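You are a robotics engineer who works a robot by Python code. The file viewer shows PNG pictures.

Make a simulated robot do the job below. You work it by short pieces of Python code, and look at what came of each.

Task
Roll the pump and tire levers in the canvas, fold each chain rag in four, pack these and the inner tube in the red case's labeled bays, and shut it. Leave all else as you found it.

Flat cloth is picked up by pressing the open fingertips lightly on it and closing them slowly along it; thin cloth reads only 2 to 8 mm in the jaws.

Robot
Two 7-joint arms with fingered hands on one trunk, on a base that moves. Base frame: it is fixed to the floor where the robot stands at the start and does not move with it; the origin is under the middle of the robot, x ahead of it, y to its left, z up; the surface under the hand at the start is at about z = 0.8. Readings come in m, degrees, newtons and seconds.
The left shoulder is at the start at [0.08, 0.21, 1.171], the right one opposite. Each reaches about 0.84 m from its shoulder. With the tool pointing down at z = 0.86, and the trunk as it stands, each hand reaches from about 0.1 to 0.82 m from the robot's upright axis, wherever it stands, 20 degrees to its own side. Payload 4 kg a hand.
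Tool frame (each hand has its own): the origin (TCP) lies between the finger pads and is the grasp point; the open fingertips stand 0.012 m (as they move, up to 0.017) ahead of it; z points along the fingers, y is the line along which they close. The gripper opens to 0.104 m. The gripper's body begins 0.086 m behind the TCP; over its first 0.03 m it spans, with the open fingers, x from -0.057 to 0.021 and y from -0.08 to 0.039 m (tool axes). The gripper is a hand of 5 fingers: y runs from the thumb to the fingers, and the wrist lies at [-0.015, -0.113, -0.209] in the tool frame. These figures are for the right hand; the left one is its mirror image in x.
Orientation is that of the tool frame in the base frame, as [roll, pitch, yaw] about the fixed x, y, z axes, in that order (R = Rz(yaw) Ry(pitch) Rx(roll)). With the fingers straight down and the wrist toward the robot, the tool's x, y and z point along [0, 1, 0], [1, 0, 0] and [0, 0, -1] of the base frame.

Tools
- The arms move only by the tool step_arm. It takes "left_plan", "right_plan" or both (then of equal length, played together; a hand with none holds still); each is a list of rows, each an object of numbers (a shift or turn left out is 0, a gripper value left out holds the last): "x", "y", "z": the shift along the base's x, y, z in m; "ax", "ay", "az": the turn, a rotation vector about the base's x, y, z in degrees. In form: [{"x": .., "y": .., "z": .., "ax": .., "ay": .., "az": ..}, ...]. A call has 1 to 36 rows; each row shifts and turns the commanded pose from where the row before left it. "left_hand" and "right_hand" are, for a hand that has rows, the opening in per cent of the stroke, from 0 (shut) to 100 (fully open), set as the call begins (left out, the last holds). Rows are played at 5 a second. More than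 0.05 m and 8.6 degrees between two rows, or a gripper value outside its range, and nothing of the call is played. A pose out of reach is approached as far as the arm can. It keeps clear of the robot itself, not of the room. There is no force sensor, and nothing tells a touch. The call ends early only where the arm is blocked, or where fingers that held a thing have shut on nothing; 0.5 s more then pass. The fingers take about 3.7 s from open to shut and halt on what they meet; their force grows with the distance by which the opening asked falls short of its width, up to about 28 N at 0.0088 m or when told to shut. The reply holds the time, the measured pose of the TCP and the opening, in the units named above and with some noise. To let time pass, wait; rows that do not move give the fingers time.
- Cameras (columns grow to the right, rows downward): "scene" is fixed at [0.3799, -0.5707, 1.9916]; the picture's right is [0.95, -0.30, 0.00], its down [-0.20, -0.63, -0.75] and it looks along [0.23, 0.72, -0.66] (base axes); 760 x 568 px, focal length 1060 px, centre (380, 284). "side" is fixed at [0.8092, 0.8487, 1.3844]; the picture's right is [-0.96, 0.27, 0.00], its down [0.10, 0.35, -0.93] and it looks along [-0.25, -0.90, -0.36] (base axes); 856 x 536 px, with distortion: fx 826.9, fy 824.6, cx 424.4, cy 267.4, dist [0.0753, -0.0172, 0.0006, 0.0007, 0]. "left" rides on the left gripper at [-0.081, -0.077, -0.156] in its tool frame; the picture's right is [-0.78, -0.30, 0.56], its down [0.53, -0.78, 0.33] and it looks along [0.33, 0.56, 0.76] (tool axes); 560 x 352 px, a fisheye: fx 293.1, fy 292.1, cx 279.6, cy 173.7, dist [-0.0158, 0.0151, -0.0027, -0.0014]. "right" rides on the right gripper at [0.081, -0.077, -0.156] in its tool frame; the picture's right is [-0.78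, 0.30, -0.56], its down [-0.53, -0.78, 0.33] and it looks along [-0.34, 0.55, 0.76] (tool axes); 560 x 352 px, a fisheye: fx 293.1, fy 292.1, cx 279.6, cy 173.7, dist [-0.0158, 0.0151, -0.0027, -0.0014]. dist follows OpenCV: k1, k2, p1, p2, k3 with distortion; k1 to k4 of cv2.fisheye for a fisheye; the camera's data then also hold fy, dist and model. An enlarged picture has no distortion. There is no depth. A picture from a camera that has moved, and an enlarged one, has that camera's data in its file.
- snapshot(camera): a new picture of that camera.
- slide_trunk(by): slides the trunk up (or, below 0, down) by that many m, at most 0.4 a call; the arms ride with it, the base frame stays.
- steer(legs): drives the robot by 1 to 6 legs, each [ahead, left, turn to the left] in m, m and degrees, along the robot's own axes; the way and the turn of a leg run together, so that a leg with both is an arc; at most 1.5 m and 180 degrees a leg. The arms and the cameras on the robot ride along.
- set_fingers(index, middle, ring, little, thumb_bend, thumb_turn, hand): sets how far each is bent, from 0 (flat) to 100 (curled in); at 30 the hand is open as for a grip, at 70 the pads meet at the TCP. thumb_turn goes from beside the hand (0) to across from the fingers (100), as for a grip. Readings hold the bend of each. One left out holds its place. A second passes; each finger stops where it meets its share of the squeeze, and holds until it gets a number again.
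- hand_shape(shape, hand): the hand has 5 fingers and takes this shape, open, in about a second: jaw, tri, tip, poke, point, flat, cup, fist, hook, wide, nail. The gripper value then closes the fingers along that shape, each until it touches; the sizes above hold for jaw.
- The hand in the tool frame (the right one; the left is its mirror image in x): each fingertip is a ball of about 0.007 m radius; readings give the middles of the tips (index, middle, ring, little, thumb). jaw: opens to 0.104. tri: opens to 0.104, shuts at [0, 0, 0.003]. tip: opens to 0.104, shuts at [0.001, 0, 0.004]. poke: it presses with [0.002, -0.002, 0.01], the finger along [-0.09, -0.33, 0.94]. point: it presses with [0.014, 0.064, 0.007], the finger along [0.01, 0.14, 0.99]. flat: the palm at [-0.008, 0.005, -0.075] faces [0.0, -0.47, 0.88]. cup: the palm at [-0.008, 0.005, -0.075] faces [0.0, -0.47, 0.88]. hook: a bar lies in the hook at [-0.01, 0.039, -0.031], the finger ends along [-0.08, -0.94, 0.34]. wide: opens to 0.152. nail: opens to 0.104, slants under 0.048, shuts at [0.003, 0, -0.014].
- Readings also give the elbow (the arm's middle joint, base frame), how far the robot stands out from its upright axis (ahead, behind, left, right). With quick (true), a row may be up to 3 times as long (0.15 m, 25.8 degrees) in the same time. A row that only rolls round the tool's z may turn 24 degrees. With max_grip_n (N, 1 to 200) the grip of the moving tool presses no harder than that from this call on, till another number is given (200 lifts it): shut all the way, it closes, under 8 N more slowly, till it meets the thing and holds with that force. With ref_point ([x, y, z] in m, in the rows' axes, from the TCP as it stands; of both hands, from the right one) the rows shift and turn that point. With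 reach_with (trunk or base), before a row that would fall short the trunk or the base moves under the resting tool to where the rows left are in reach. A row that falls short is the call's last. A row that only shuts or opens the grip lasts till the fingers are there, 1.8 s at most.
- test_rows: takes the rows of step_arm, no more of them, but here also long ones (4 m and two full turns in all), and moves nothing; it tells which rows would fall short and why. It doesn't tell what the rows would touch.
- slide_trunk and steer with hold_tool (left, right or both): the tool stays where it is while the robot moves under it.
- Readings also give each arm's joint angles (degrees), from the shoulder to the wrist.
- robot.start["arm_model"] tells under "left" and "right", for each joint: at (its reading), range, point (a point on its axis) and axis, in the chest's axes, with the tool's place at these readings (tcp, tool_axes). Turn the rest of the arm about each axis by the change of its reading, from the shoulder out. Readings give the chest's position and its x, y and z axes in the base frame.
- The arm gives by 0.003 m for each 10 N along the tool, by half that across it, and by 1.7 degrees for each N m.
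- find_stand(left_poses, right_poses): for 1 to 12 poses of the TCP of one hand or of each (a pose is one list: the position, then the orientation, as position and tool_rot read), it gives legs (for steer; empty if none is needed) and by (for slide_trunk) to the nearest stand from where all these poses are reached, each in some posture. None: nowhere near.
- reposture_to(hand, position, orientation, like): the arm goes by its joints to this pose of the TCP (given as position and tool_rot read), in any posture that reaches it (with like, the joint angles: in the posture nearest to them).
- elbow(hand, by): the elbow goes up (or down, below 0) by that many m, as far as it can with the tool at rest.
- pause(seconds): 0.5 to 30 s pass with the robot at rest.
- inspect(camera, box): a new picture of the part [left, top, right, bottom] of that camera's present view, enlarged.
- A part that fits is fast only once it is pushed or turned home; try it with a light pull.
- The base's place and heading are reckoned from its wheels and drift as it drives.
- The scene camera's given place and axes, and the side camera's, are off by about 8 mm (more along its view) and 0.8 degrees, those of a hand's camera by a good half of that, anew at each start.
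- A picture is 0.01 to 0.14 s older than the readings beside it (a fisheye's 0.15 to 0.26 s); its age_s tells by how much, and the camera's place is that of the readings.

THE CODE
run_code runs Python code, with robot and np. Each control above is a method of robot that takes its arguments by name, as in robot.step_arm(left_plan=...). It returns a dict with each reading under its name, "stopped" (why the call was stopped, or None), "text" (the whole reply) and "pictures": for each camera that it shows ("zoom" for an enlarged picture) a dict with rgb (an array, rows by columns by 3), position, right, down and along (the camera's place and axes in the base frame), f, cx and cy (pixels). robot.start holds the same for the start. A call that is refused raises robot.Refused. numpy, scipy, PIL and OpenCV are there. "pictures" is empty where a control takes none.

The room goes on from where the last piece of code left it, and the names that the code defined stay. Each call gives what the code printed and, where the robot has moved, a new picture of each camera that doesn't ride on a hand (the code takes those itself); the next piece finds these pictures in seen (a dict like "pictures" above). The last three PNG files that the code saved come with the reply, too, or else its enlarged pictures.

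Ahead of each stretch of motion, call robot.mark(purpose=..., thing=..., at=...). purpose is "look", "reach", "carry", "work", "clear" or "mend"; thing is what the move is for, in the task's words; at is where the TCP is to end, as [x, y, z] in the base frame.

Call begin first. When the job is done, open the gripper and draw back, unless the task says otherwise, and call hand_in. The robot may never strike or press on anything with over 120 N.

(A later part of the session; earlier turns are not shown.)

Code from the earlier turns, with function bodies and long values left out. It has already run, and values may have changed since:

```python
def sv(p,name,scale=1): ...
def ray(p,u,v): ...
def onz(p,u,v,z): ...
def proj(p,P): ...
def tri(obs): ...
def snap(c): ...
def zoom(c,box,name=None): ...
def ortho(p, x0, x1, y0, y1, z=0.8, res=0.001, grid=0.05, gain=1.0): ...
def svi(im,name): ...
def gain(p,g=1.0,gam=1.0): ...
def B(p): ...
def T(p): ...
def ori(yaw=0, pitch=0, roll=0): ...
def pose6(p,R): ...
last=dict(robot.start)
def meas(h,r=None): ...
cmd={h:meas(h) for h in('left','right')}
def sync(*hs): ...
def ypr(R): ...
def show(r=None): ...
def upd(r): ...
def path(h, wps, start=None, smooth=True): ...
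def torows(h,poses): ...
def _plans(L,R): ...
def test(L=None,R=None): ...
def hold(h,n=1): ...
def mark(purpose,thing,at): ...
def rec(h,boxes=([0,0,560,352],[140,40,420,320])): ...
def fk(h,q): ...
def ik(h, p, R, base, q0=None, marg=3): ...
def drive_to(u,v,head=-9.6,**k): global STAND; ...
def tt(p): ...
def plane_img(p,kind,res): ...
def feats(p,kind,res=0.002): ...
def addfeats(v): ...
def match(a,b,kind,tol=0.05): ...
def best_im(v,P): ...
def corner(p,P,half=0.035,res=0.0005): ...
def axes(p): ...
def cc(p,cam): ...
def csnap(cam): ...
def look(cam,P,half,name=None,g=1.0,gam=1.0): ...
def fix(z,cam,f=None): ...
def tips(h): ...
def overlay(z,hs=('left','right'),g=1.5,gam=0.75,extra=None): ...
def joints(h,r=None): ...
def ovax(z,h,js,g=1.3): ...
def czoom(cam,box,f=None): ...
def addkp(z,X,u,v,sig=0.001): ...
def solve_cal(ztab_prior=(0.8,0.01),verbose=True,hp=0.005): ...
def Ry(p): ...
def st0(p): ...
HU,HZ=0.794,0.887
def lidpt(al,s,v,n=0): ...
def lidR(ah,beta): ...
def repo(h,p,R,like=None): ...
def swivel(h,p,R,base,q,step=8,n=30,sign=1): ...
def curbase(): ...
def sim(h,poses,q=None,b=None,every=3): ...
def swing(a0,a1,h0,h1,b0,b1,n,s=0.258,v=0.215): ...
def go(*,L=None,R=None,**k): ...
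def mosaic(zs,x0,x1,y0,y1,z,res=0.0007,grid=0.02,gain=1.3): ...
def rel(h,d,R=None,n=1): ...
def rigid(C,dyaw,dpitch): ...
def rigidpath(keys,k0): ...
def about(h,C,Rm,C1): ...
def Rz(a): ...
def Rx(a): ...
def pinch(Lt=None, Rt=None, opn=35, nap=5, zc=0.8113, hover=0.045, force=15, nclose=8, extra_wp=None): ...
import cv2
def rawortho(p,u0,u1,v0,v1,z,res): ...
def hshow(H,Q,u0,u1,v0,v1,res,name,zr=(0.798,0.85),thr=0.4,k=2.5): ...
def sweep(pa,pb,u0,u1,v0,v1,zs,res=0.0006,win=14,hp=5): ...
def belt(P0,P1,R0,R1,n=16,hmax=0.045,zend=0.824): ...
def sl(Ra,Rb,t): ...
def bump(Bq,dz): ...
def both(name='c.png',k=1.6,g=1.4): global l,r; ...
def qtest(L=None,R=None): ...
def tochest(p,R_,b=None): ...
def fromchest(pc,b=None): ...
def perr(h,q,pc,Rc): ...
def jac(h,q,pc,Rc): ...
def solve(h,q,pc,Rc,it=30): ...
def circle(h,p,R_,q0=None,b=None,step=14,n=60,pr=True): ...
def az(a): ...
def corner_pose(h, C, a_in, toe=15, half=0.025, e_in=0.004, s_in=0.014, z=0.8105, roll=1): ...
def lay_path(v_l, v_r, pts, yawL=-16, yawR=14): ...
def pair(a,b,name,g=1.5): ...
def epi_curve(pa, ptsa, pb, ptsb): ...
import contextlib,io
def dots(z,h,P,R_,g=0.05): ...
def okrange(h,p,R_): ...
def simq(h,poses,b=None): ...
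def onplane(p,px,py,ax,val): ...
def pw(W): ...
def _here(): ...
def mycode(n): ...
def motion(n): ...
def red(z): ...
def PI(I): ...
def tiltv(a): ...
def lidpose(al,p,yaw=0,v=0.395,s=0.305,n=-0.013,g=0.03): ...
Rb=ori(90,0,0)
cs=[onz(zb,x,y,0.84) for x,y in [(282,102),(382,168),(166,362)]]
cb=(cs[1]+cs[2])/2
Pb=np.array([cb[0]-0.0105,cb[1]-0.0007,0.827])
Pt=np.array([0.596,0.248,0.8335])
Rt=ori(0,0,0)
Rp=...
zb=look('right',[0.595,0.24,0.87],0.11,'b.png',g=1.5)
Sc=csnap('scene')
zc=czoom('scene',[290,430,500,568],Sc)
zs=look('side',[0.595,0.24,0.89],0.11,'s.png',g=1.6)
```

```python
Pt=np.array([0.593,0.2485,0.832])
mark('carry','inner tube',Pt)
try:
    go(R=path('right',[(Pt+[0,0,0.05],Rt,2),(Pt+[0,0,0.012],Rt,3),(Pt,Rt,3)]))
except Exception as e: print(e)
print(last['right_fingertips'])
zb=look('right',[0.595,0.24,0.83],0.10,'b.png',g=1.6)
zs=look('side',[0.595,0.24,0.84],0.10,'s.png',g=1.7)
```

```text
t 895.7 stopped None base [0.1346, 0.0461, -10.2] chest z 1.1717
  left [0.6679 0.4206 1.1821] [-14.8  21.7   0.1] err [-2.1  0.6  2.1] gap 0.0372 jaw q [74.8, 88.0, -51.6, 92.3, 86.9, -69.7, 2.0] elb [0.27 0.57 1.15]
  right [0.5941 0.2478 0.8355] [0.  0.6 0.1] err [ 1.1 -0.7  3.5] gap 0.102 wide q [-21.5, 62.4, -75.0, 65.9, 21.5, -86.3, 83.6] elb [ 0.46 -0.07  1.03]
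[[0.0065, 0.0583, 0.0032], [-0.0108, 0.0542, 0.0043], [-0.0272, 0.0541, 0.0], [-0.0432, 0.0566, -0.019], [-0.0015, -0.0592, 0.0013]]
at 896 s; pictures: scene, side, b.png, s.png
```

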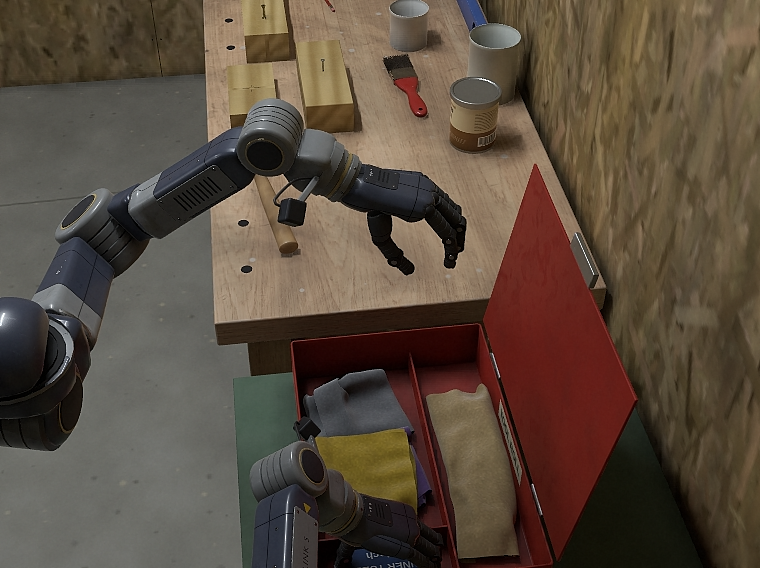

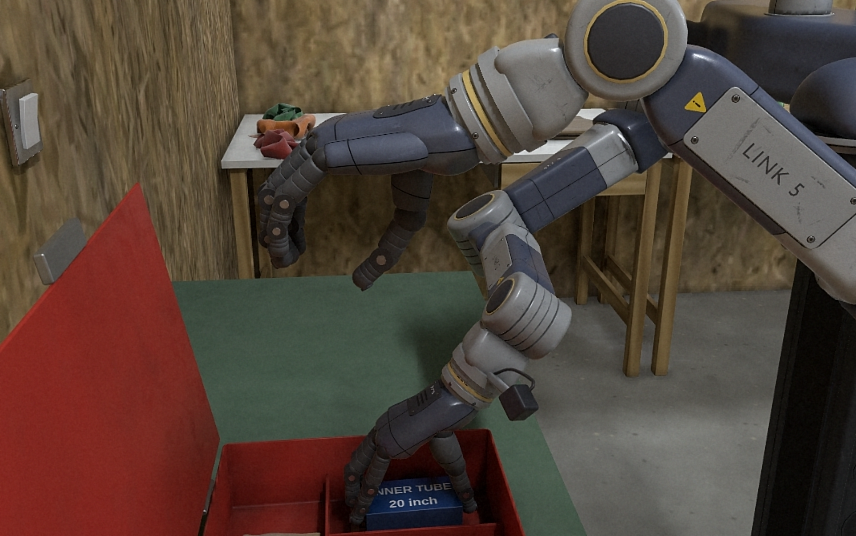

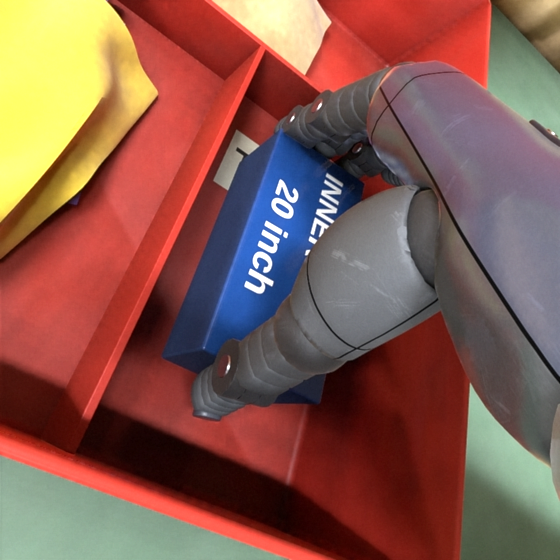

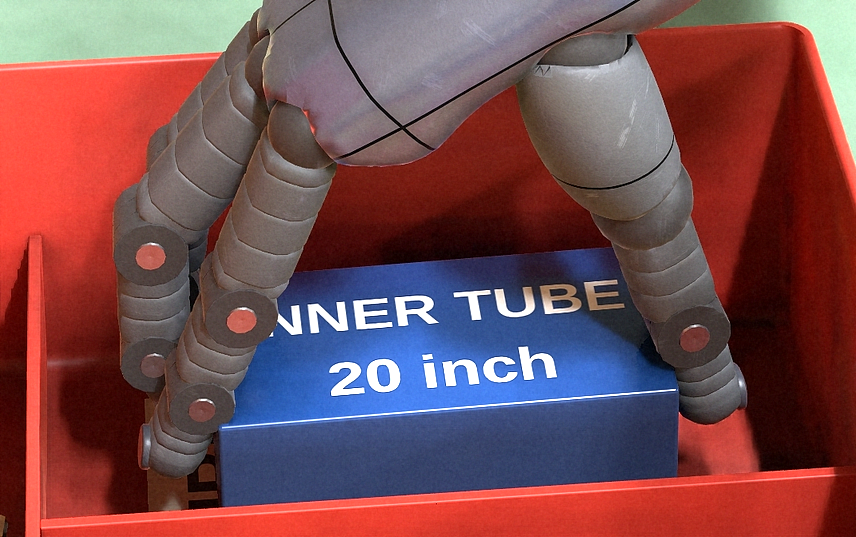

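```python
mark('clear','inner tube',[0.58,-0.12,1.0])
Rp=path('right',[(Pt+[0,0,0.002],Rt,4),(Pt+[0,0,0.075],Rt,4)],smooth=False)
Rp+=path('right',[([0.592,0.21,0.955],ori(3,2,0),3),([0.585,0.0,0.99],ori(8,8,0),6),([0.58,-0.13,1.0],ori(8,12,0),5)],start=Rp[-1])
go(R=Rp,rh=76)
Sc=csnap('scene'); zc=czoom('scene',[280,330,560,568],Sc); svi(gain(zc,1.6,0.9),'a.png')
zs=look('side',[0.62,0.24,0.84],0.13,'s.png',g=1.5)
zl=look('left',[0.64,0.39,0.84],0.24,'b.png',g=1.5)
```

```text
t 902.1 stopped None base [0.1346, 0.0462, -10.2] chest z 1.1723
  left [0.669  0.4206 1.1816] [-14.8  21.7   0. ] err [-1.   0.6  1.6] gap 0.0372 jaw q [74.8, 87.8, -51.7, 92.2, 86.9, -69.6, 1.8] elb [0.27 0.57 1.15]
  right [ 0.5813 -0.1302  0.9997] [ 7.8 11.8 -0.1] err [ 1.3 -0.2 -0.3] gap 0.1135 wide q [62.6, 59.1, -69.8, 128.0, 41.2, -85.9, 37.5] elb [ 0.3  -0.38  1.01]
at 902 s; pictures: scene, side, a.png, s.png, b.png
```

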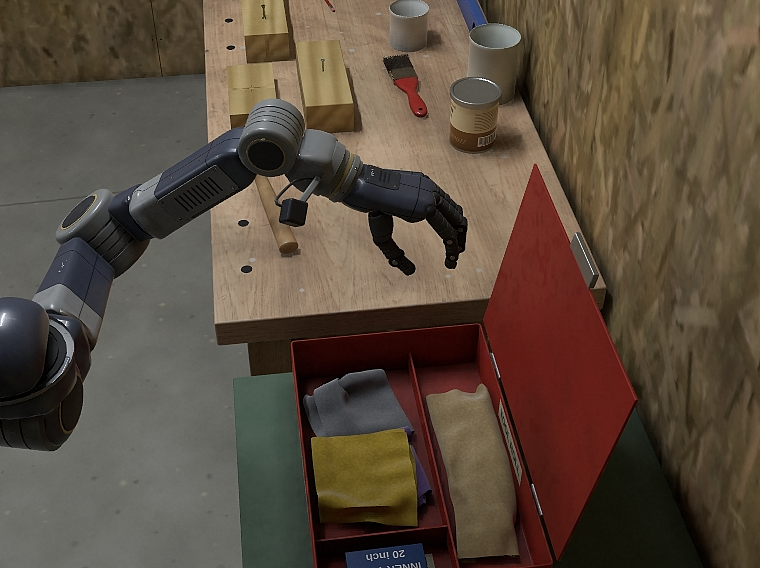

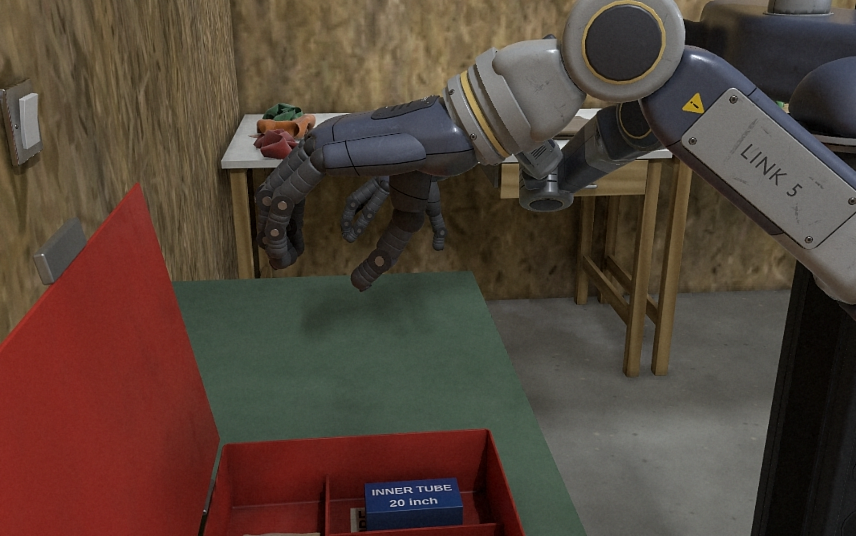

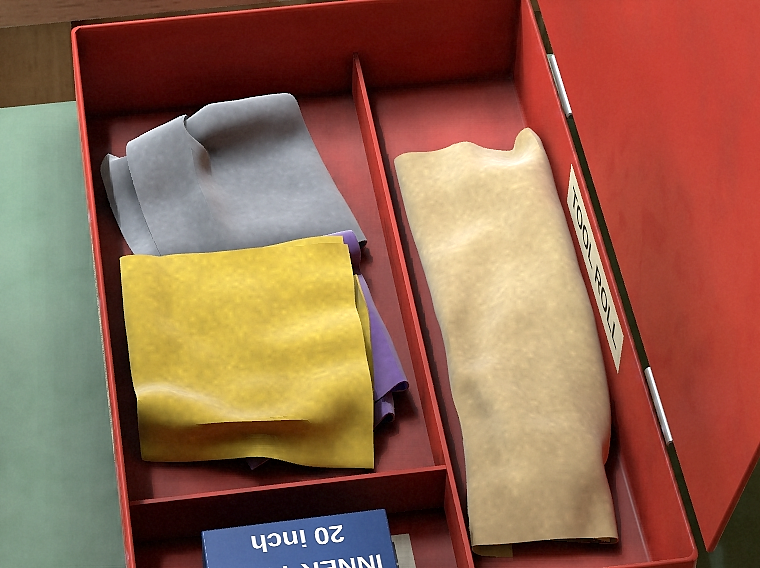

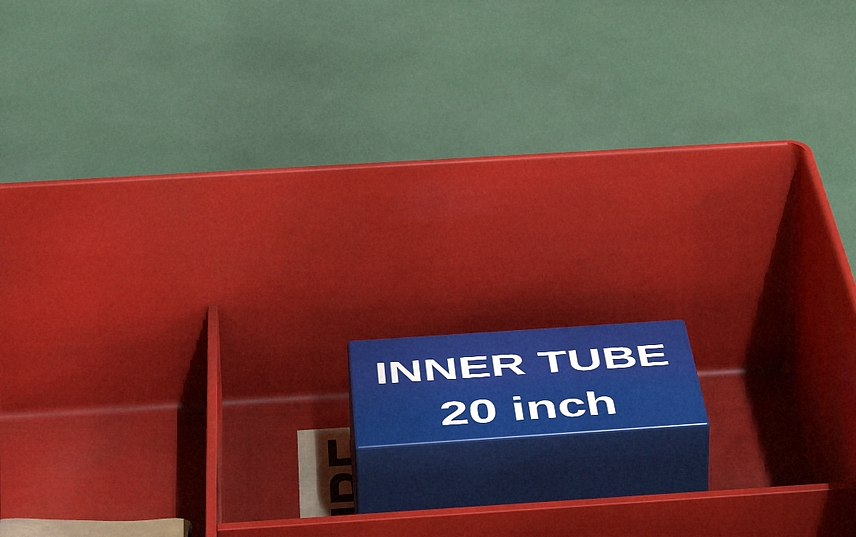

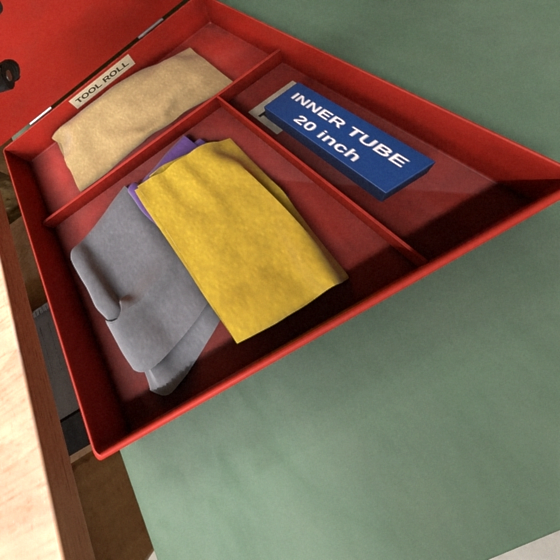

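```python
g1=look('scene',[0.59,0.50,0.83],0.085,'a.png',g=1.6)
g2=look('left',[0.59,0.49,0.83],0.10,'b.png',g=1.7)
g3=look('left',[0.60,0.37,0.83],0.11,'c.png',g=1.5)
```

```text
at 902 s; pictures: a.png, b.png, c.png
```

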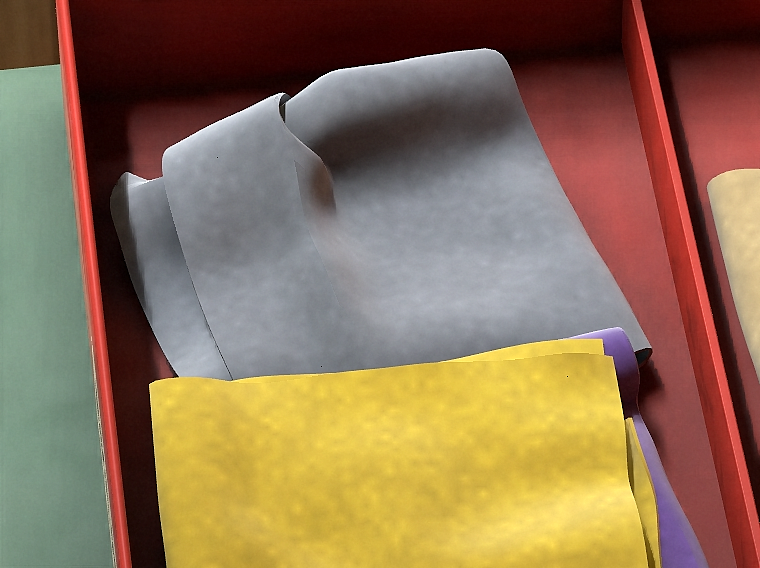

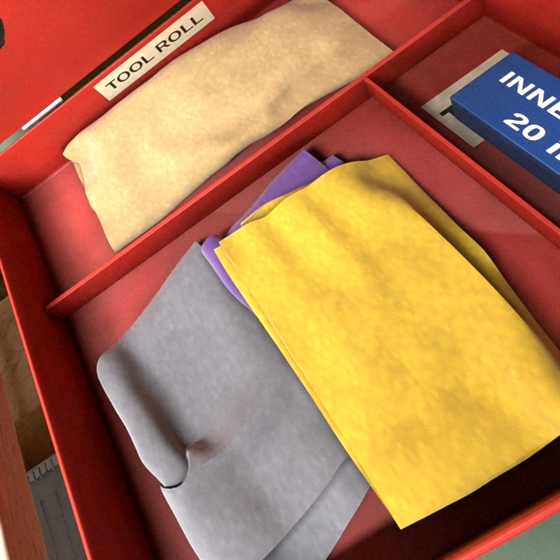

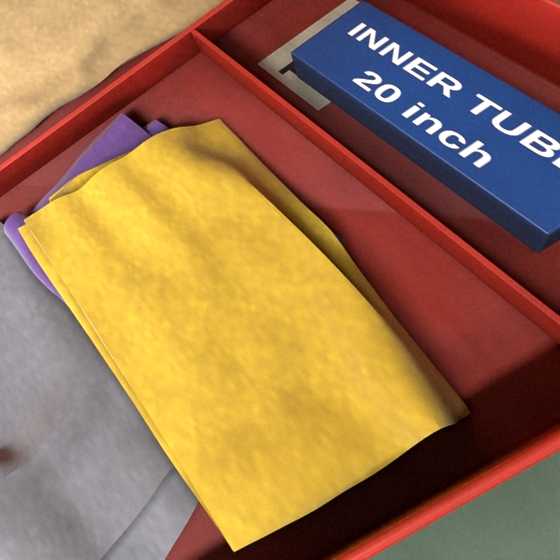

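```python
print('grey ridge',tri([(g1,283,95),(g2,162,487)]))
print('grey far fold',tri([(g1,497,50),(g2,97,368)]), 'grey far end',tri([(g1,651,350),(g2,198,242)]))
print('yellow near end',tri([(g1,150,383),(g2,401,528)]),'far end',tri([(g1,603,340),(g2,215,250)]))
print('yellow fold corners',tri([(zc,374,468),(g2,387,155)]),tri([(zc,142,461),(g3,469,413)]))
print('roll corner',tri([(zc,396,158),(g2,113,250)]), tri([(zc,527,129),(g2,64,153)]))
print('grey near corner',onz(g1,120,178,0.815),onz(g1,165,152,0.825))
```

```text
grey ridge (array([0.5704, 0.5637, 0.8488]), array([0.0013, 0.0013]))
grey far fold (array([0.6367, 0.578 , 0.8425]), array([0.001, 0.001])) grey far end (array([0.6658, 0.4641, 0.8281]), array([0.0009, 0.0009]))
yellow near end (array([0.5181, 0.4522, 0.8535]), array([0.0008, 0.0008])) far end (array([0.6493, 0.4528, 0.8489]), array([0.0007, 0.0007]))
yellow fold corners (array([0.6451, 0.3134, 0.8138]), array([0.0002, 0.0002])) (array([0.5172, 0.3372, 0.8133]), array([0.0009, 0.0009]))
roll corner (array([0.6963, 0.5308, 0.825 ]), array([0.0006, 0.0006])) (array([0.7772, 0.5246, 0.8454]), array([0.0008, 0.0008]))
grey near corner [0.5179 0.5672 0.815 ] [0.5322 0.5669 0.825 ]
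at 902 s; pictures: none, as the robot has not moved
```

```python
def lp(al):
    p=np.interp(al,[0,30,70,100],[52,44,27,15]); s=np.interp(al,[0,70,88,100],[0.306,0.303,0.296,0.287])
    R_=ori(0,p,0); th=lidpt(al,s,0.388,-0.0124)
    return th-R_@np.array([0,-0.0175,0.003]),R_
def lswing(a0,a1,n,e0=True,e1=True):
    t=np.linspace(0,1,n+1)[1:]; t=0.45*t+0.55*(3*t**2-2*t**3)
    return [lp(a0+(a1-a0)*x) for x in t]
Pg,Rg=lp(100.2); sdir=np.array([np.sin(np.radians(10)),0,np.cos(np.radians(10))])
Lp=path('left',[([0.77,0.40,1.228],ori(-6,18,0),5),(Pg+0.052*sdir,Rg,4)])
Lp2=path('left',[(Pg,Rg,4)],start=Lp[-1])
SW=lswing(100.2,0,18)
out=path('left',[(SW[-1][0]+[-0.045,0,0.0],None,2),(SW[-1][0]+[-0.045,0,0.09],ori(0,40,0),3)],start=SW[-1])
print(Pg,SW[-1][0])
qtest(L=Lp+Lp2+SW+out); sim('left',Lp+Lp2+SW+out,every=4)
```

```text
[0.8487 0.388  1.1791] [0.4964 0.388  0.8902]
every row is in reach
   3 [0.749 0.404 1.225] [ 59. 100. -56.  73.  82. -70.   9.] elb [0.35 0.54 1.21] wr [0.57 0.44 1.39]
   7 [0.835 0.391 1.23 ] [ 40. 106. -63.  48.  77. -68.   8.] elb [0.42 0.47 1.25] wr [0.67 0.41 1.4 ]
   11 [0.851 0.388 1.192] [ 39. 102. -66.  48.  74. -65.  11.] elb [0.42 0.47 1.23] wr [0.68 0.4  1.36]
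   15 [0.79  0.388 1.191] [ 53.  99. -65.  72.  71. -64.  22.] elb [0.37 0.52 1.21] wr [0.61 0.4  1.35]
   19 [0.664 0.388 1.166] [ 78.  89. -61. 111.  63. -61.  36.] elb [0.25 0.57 1.16] wr [0.46 0.4  1.29]
   23 [0.552 0.388 1.07 ] [117.  58. -85. 138.  46. -41.  22.] elb [0.07 0.49 1.01] wr [0.32 0.4  1.15]
   27 [0.501 0.388 0.951] [ 146.   63. -136.  129.   44.    8.   -4.] elb [-0.03  0.42  1.05] wr [0.27 0.4  1.  ]
   31 [0.466 0.388 0.89 ] [ 147.   67. -150.  118.   38.   30.   -4.] elb [-0.04  0.43  1.07] wr [0.23 0.4  0.93]
   35 [0.451 0.388 0.98 ] [ 150.   84. -130.  140.   51.    6.    3.] elb [-0.06  0.42  1.15] wr [0.23 0.4  1.07]
at 902 s; pictures: scene, side
```

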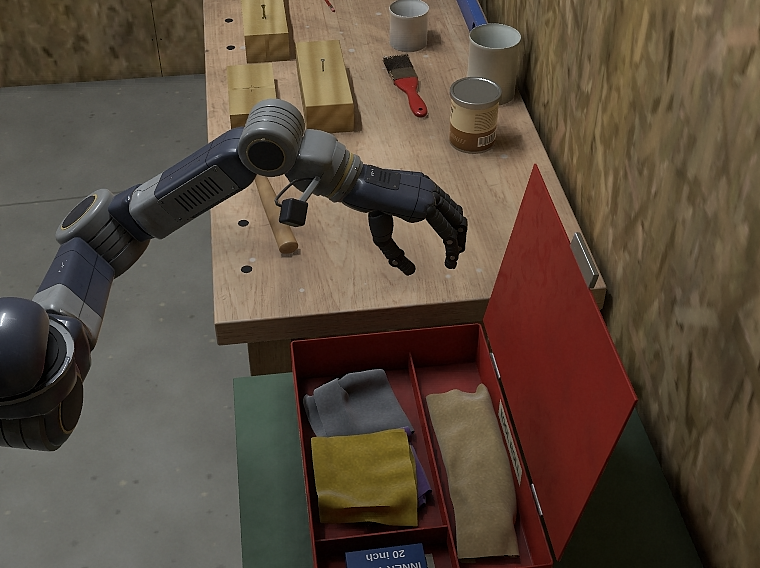

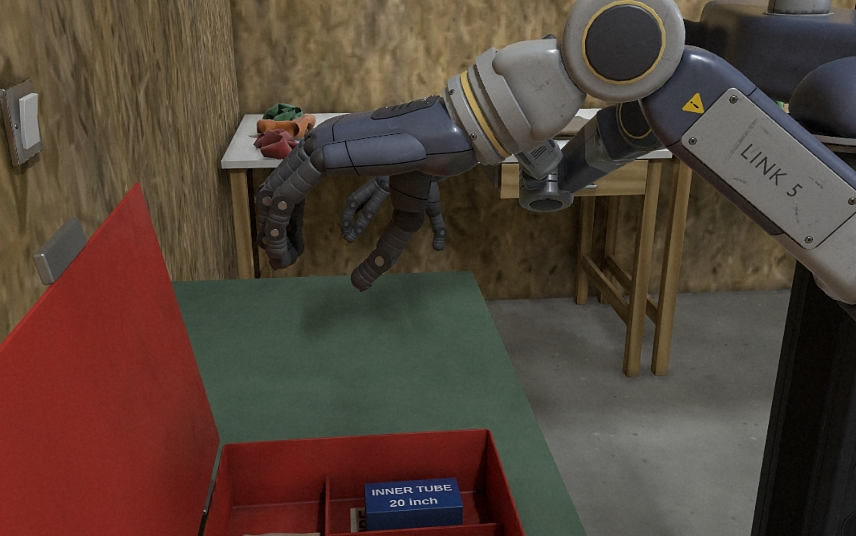

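```python
print(curbase())
for du in (0,-0.05,-0.08):
    b=list(curbase()); b[0]+=du
    print('du',du)
    for al in (100,30,0):
        p_,R_=lp(al)
        with contextlib.redirect_stdout(io.StringIO()):
            q0=sim('left',Lp+Lp2+lswing(100.2,al-0.01,14),b=b,every=99)
            o=circle('left',p_,R_,q0=q0,b=b,pr=False)
        ok=[(round(float(m.min())),np.round(q).astype(int).tolist(),np.round(el,2).tolist()) for q,m,el in o if m.min()>0]
        print('  ',al,'free run',np.round(q0).astype(int),'| ok',len(ok),'of',len(o),'best',max(ok) if ok else None)
```

```text
(np.float64(0.12420869433342555), np.float64(0.06721981288002085), np.float64(1.1723), -0.5999999999999996)
du 0
   100 free run [ 40 101 -67  51  73 -64  12] | ok 18 of 27 best (36, [28, 88, -28, 49, 37, -78, 1], [0.47, 0.42, 1.15])
   30 free run [ 131   55 -100  139   45  -30   12] | ok 17 of 43 best (8, [99, 2, -48, 139, 53, -73, -31], [0.19, 0.27, 0.87])
   0 free run [ 144   61 -146  117   39   24   -6] | ok 1 of 33 best (2, [-35, 46, 145, 117, -122, 112, 76], [0.38, 0.13, 0.98])
du -0.05
   100 free run [ 28 103 -67  29  74 -61   1] | ok 20 of 25 best (25, [23, 97, -37, 27, 46, -66, -4], [0.43, 0.4, 1.2])
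   30 free run [113  55 -94 132  30 -33  29] | ok 23 of 38 best (15, [87, 12, -50, 132, 44, -62, -20], [0.14, 0.32, 0.88])
   0 free run [ 145   46 -138  114   14   12   15] | ok 5 of 35 best (9, [-33, 53, 138, 114, -130, 105, 72], [0.35, 0.13, 1.0])
du -0.08
   100 free run [ 15 106 -61   4  72 -57 -13] | ok 0 of 0 best None
   30 free run [104  52 -89 128  29 -36  27] | ok 29 of 36 best (20, [80, 17, -49, 127, 39, -58, -14], [0.12, 0.35, 0.88])
   0 free run [ 139   41 -133  111   14    8   15] | ok 8 of 36 best (15, [-46, 45, 132, 111, -123, 89, 79], [0.27, 0.11, 0.97])
at 902 s; pictures: none, as the robot has not moved
```

```python
def best(p_,R_,b,q0):
    with contextlib.redirect_stdout(io.StringIO()):
        o=circle('left',p_,R_,q0=q0,b=b,pr=False,step=8,n=90)
    ok=[(round(float(m.min())),np.round(q).astype(int).tolist(),np.round(el,2).tolist()) for q,m,el in o if m.min()>0 and q[2]<0 and q[0]>0]
    return (len(ok),max(ok)) if ok else None
q_end=np.array([95,55,-100,125,35,-35,25.])
for du,dv in ((0,0),(-0.05,0),(-0.07,0),(-0.06,0.10),(-0.15,0)):
    b=list(curbase()); b[0]+=du; b[1]+=dv
    for pe,yw in ((52,0),(38,0),(30,0),(38,-25)):
        R_=ori(yw,pe,0); p_=lidpt(0,0.306,0.388,-0.0124)-R_@np.array([0,-0.0225,0.003])
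        print(du,dv,pe,yw,best(p_,R_,b,q_end))
```

```text
0 0 52 0 None
0 0 38 0 None
0 0 30 0 (2, (3, [104, 90, -142, 128, -52, -36, 125], [0.12, 0.56, 1.19]))
0 0 38 -25 (2, (2, [105, 93, -142, 112, 53, 34, 10], [0.12, 0.56, 1.2]))
-0.05 0 52 0 (1, (1, [104, 74, -146, 114, 93, 49, -37], [0.07, 0.56, 1.11]))
-0.05 0 38 0 (3, (7, [98, 84, -140, 121, -58, -41, 129], [0.1, 0.57, 1.16]))
-0.05 0 30 0 (6, (11, [93, 89, -136, 122, -40, -37, 121], [0.13, 0.57, 1.18]))
-0.05 0 38 -25 (14, (31, [71, 1, -18, 107, -108, 84, 111], [0.14, 0.26, 0.87]))
-0.07 0 52 0 (2, (5, [102, 72, -142, 112, 97, 47, -39], [0.07, 0.56, 1.1]))
-0.07 0 38 0 (5, (10, [97, 81, -135, 118, -54, -38, 125], [0.09, 0.57, 1.14]))
-0.07 0 30 0 (9, (15, [92, 86, -131, 120, -33, -35, 114], [0.11, 0.57, 1.17]))
-0.07 0 38 -25 (18, (35, [65, 3, -15, 105, -109, 80, 112], [0.13, 0.28, 0.87]))
-0.06 0.1 52 0 None
-0.06 0.1 38 0 (7, (10, [92, 63, -137, 126, -44, -52, 98], [0.12, 0.65, 1.05]))
-0.06 0.1 30 0 (10, (18, [89, 64, -129, 128, -24, -52, 85], [0.14, 0.65, 1.05]))
-0.06 0.1 38 -25 (17, (12, [95, 76, -132, 118, -78, -17, 137], [0.11, 0.67, 1.11]))
-0.15 0 52 0 (7, (17, [88, 68, -130, 103, -72, -42, 136], [0.05, 0.56, 1.07]))
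-0.15 0 38 0 (27, (40, [66, 1, -37, 107, 42, -43, -40], [0.04, 0.27, 0.87]))
-0.15 0 30 0 (26, (40, [67, 9, -43, 107, 32, -51, -25], [0.05, 0.31, 0.87]))
-0.15 0 38 -25 (31, (48, [57, 15, -20, 93, -110, 67, 116], [0.08, 0.33, 0.88]))
at 902 s; pictures: none, as the robot has not moved
```

```python
mark('reach','lid of the red case',Pg)
go(L=Lp+Lp2,lh=36)
zl=look('left',Pg,0.06,'b.png',g=1.6)
zs=look('side',Pg,0.06,'s.png',g=1.7)
za=look('scene',Pg,0.06,'a.png',g=1.7)
```

```text
t 905.3 stopped None base [0.1346, 0.0462, -10.2] chest z 1.1717
  left [0.8474 0.3882 1.1804] [ 0.2 14.9  0.2] err [-1.3  0.2  1.3] gap 0.0372 jaw q [39.3, 98.5, -59.7, 51.9, 66.6, -67.9, 11.7] elb [0.43 0.48 1.21]
  right [ 0.5814 -0.1307  0.9994] [ 7.7 11.8 -0.1] err [ 1.4 -0.7 -0.6] gap 0.1135 wide q [62.6, 59.2, -69.6, 128.1, 41.3, -86.0, 37.5] elb [ 0.3  -0.38  1.01]
at 905 s; pictures: scene, side, b.png, s.png, a.png
```

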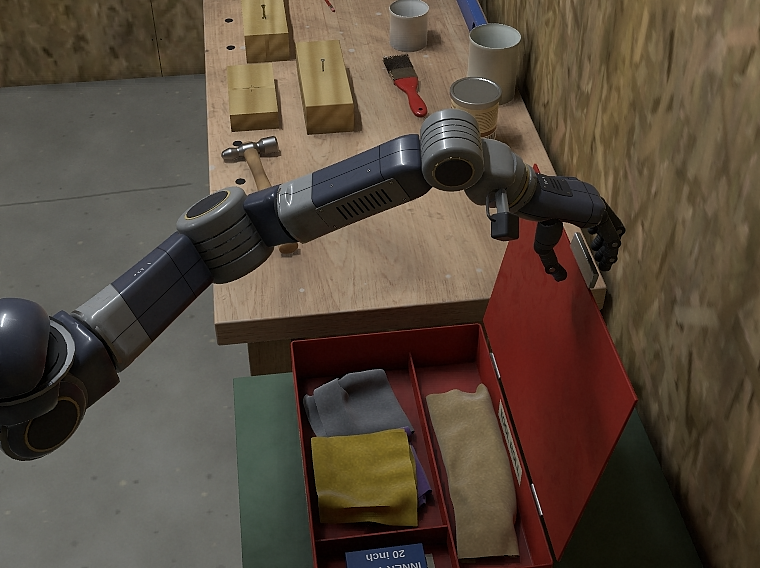

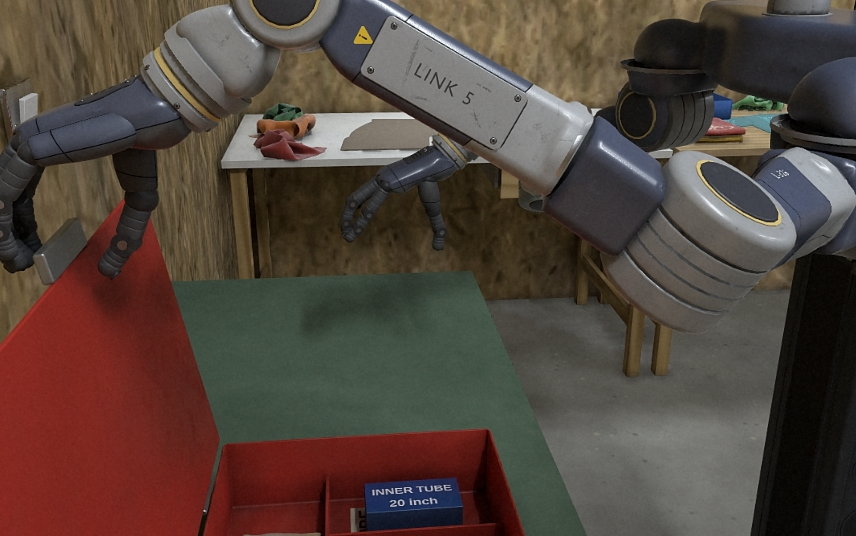

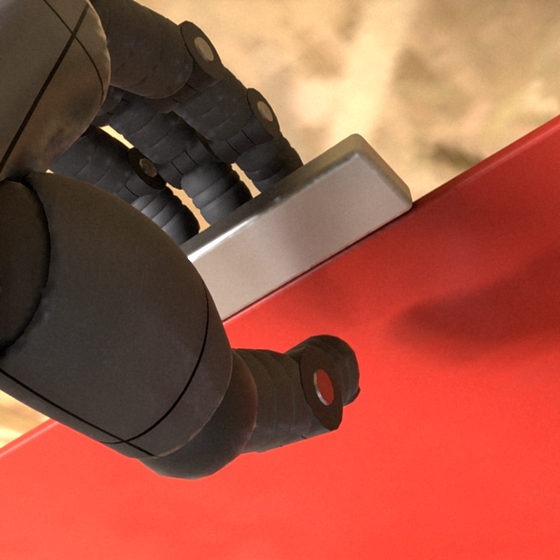

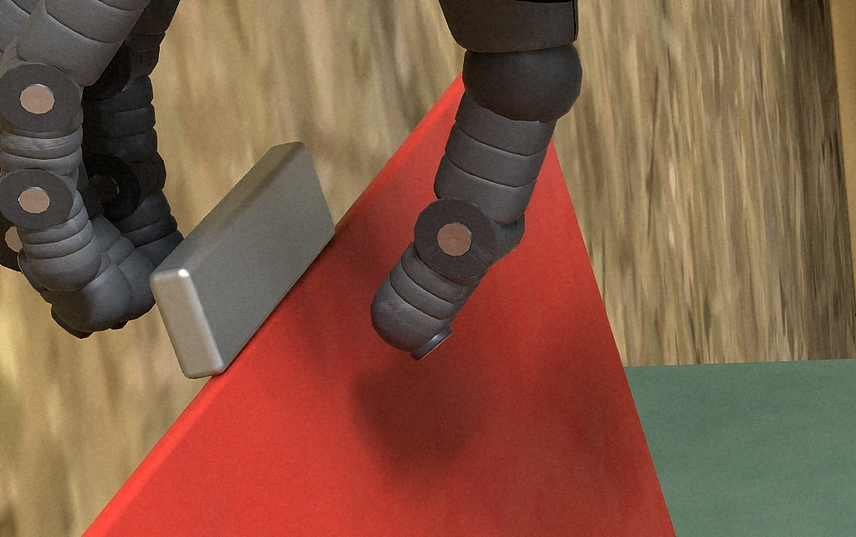

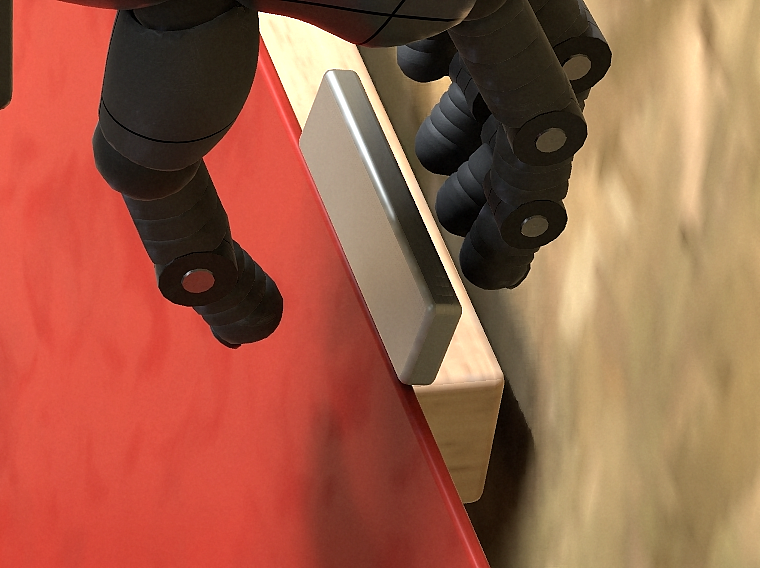

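```python
mark('work','lid of the red case',lp(0)[0])
go(L=hold('left',3),lh=21,max_grip_n=8)
print(last['left_fingertips'])
x0,y0,h0=last['robot x, y, heading']; bt=T([x0,y0,0]); print(bt)
r_=drive_to(bt[0]-0.12,bt[1],head=h0)
P_=meas('left')[0]
zl=look('left',P_,0.06,'b.png',g=1.6)
zs=look('side',P_,0.06,'s.png',g=1.7)
za=look('scene',P_,0.06,'a.png',g=1.7)
```

```text
t 906.6 stopped None base [0.1346, 0.0461, -10.2] chest z 1.1717
  left [0.8475 0.3881 1.1807] [ 0.1 14.9  0.2] err [-1.2  0.1  1.6] gap 0.0236 jaw q [39.3, 98.6, -59.7, 51.8, 66.6, -67.9, 11.6] elb [0.43 0.48 1.21]
  right [ 0.5815 -0.1306  0.9994] [ 7.7 11.8 -0.1] err [ 1.5 -0.6 -0.6] gap 0.1135 wide q [62.6, 59.2, -69.6, 128.1, 41.3, -86.0, 37.5] elb [ 0.3  -0.38  1.01]
[[-0.0063, 0.0185, 0.0036], [0.0106, 0.0179, 0.0036], [0.028, 0.0185, 0.0018], [0.042, 0.0213, -0.0117], [-0.0004, -0.0182, 0.0019]]
[0.125  0.0679 0.    ]
base in table frame [0.01  0.073 0.   ] -10.2
t 911.5 stopped None base [0.0216, 0.0705, -10.2] chest z 1.1716
  left [0.7321 0.3897 1.1793] [ 0.2 14.8  0.2] err [0. 0. 0.] gap 0.0223 jaw q [39.1, 98.5, -59.7, 51.4, 66.6, -67.8, 11.5] elb [0.31 0.48 1.21]
  right [ 0.4661 -0.1293  0.9987] [ 7.9 11.7 -0.1] err [0. 0. 0.] gap 0.1135 wide q [62.5, 59.2, -69.7, 127.9, 41.3, -86.0, 37.5] elb [ 0.18 -0.38  1.01]
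at 912 s; pictures: scene, side, b.png, s.png, a.png
```

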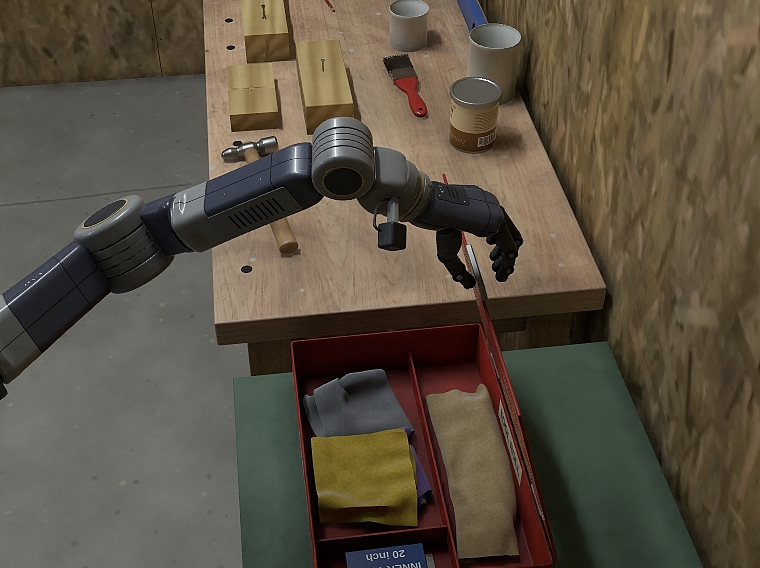

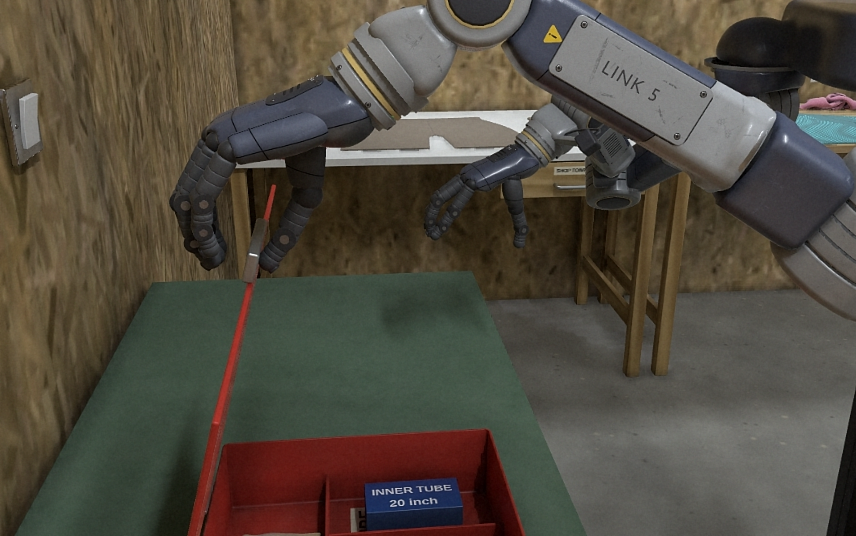

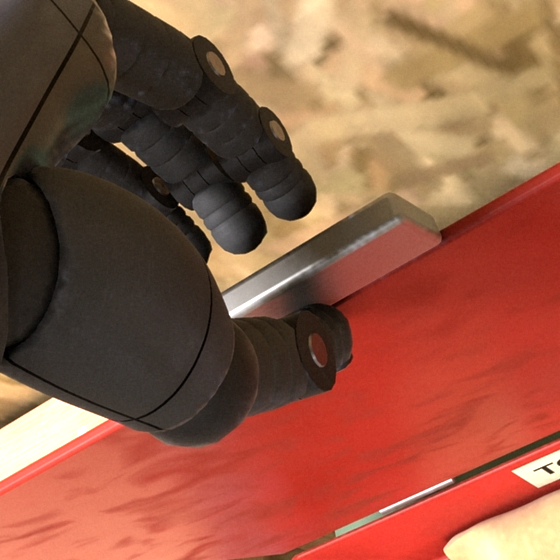

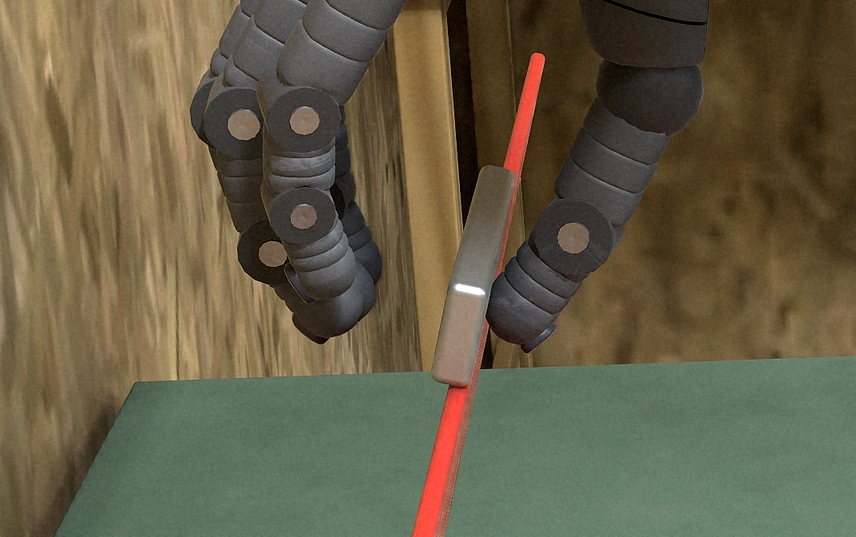

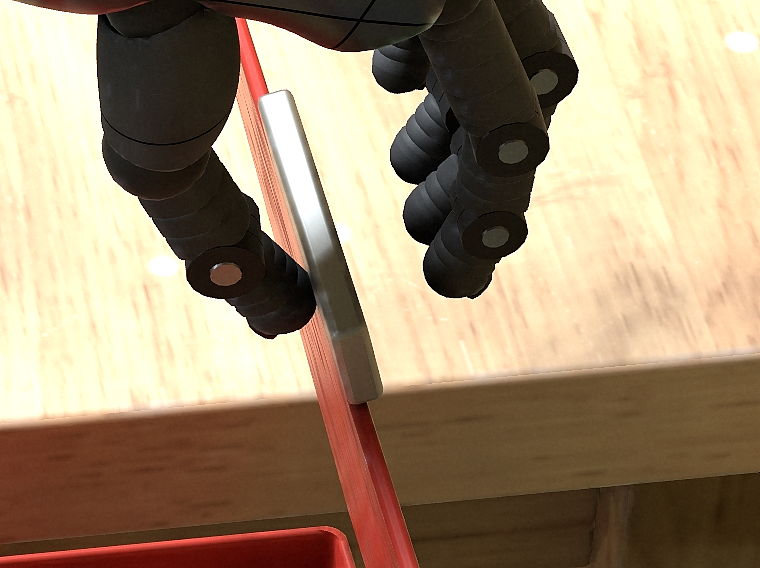

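```python
Pm,Rm_=meas('left')[:2]; thm=Pm+Rm_@np.array(last['left_fingertips'][4]); print('thumb by arm',thm.round(4))
print('thumb by cameras',tri([(za,287,303),(zs,517,313)])[0])
c1=tri([(za,262,97),(zs,485,292)]); c0=tri([(za,353,403),(zs,505,230)]) 
print('tab tip inner-left',c1, 'tab root left',tri([(za,268,160),(zs,466,386)]))
l=csnap('left'); svi(cv2.resize(gain(l,1.5,1.0),None,fx=2,fy=2,interpolation=cv2.INTER_CUBIC),'b.png')
d_=thm-np.array([HU,0,HZ]); al0=np.degrees(np.arctan2(d_[2],-d_[0])); s0=np.hypot(d_[0],d_[2]); print(al0,s0)
A0=al0+np.degrees(0.0124/s0)
def lp(al):
    p=np.interp(al,[0,30,A0],[44,37,14.8]); s=np.interp(al,[0,45,A0],[0.3055,0.303,s0])
    R_=ori(0,p,0); th=lidpt(al,s,0.389,-0.0124)
    return th-R_@np.array([0,-0.0182,0.002]),R_
print(lp(A0)[0],cmd['left'][0])
SW=lswing(A0,0,20)
out=path('left',[(SW[-1][0]+[-0.045,0,0.0],None,2),(SW[-1][0]+[-0.045,0,0.09],ori(0,35,0),3)],start=SW[-1])
qtest(L=SW+out); sim('left',SW+out,every=4)
```

```text
thumb by arm [0.7142 0.3889 1.1716]
thumb by cameras [0.7131 0.3956 1.1703]
tab tip inner-left (array([0.7154, 0.4392, 1.1915]), array([0.0004, 0.0004])) tab root left (array([0.7193, 0.441 , 1.1719]), array([0.0006, 0.0006]))
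74.34289427529721 0.29555578301800467
[0.7313 0.389  1.1784] [0.7321 0.3897 1.1793]
every row is in reach
   3 [0.675 0.389 1.161] [ 52.  91. -60.  76.  62. -66.  21.] elb [0.26 0.52 1.17] wr [0.49 0.4  1.32]
   7 [0.598 0.389 1.114] [ 69.  77. -63. 104.  51. -61.  30.] elb [0.18 0.55 1.1 ] wr [0.39 0.4  1.24]
   11 [0.535 0.389 1.035] [ 90.  53. -78. 121.  33. -47.  26.] elb [0.07 0.51 0.99] wr [0.31 0.4  1.13]
   15 [0.505 0.389 0.948] [ 114.   40. -105.  119.   25.  -26.   15.] elb [-0.01  0.45  0.95] wr [0.28 0.4  1.03]
   19 [0.5   0.389 0.889] [ 124.   37. -119.  111.   21.  -10.   11.] elb [-0.03  0.42  0.94] wr [0.27 0.4  0.96]
   23 [0.455 0.389 0.934] [ 127.   47. -116.  125.   27.  -23.   16.] elb [-0.06  0.45  0.97] wr [0.23 0.4  1.03]
   24 [0.455 0.389 0.979] [ 117.   51. -102.  130.   34.  -37.   20.] elb [-0.04  0.48  0.99] wr [0.24 0.4  1.08]
at 912 s; pictures: scene, side, b.png
```

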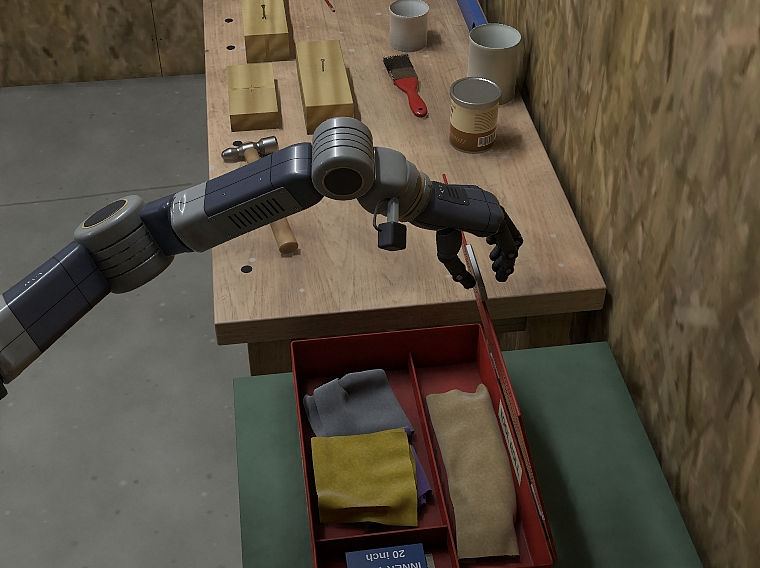

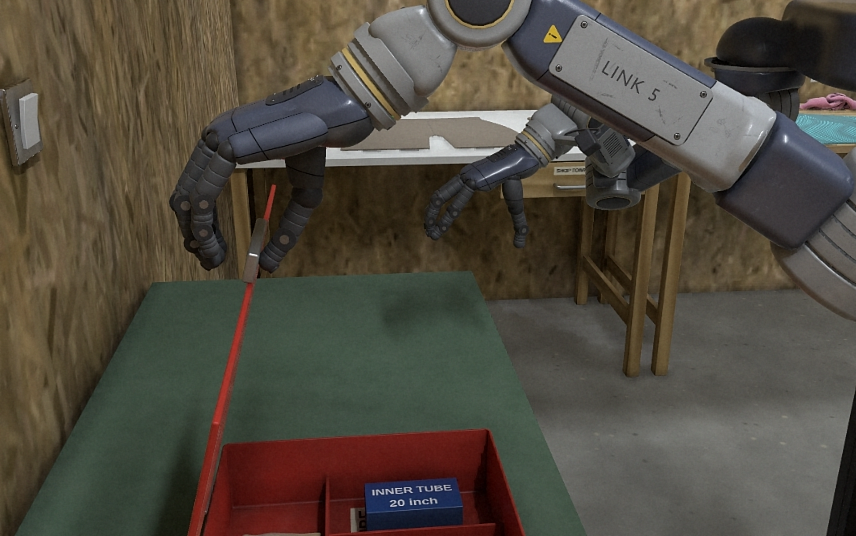

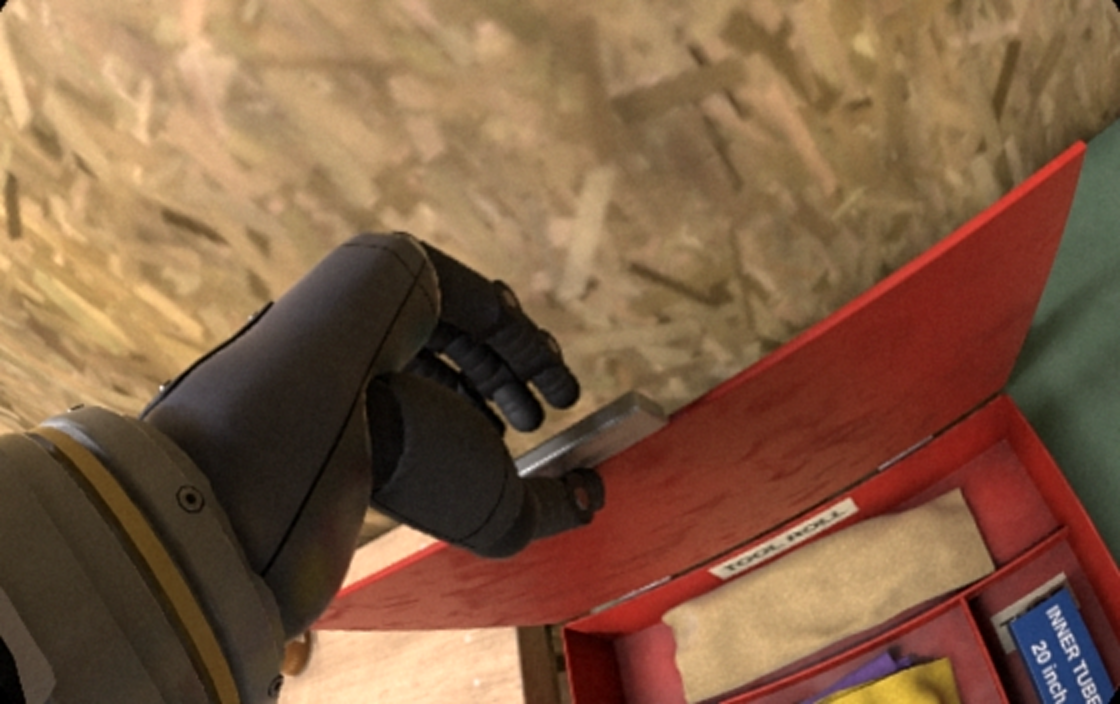

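```python
mark('work','lid of the red case',SW[-1][0])
SW=lswing(A0,0,22)
try:
    go(L=SW)
except Exception as e: print(e)
P_=meas('left')[0]
zl=look('left',P_,0.06,'b.png',g=1.6)
zs=look('side',[0.55,0.25,0.88],0.12,'s.png',g=1.6)
za=look('scene',P_,0.07,'a.png',g=1.7)
```

```text
t 916.4 stopped None base [0.0217, 0.0705, -10.2] chest z 1.1722
  left [0.4984 0.3885 0.8898] [ 0.2 44.  -0.1] err [-1.8 -0.5  1.1] gap 0.0226 jaw q [106.7, 58.4, -124.4, 111.8, -56.1, -22.1, 107.2] elb [0.   0.52 1.02]
  right [ 0.4648 -0.1293  0.9996] [ 7.8 11.8 -0.1] err [-1.3 -0.   0.9] gap 0.1135 wide q [62.5, 59.2, -69.8, 127.8, 41.2, -85.9, 37.4] elb [ 0.18 -0.38  1.01]
at 916 s; pictures: scene, side, b.png, s.png, a.png
```

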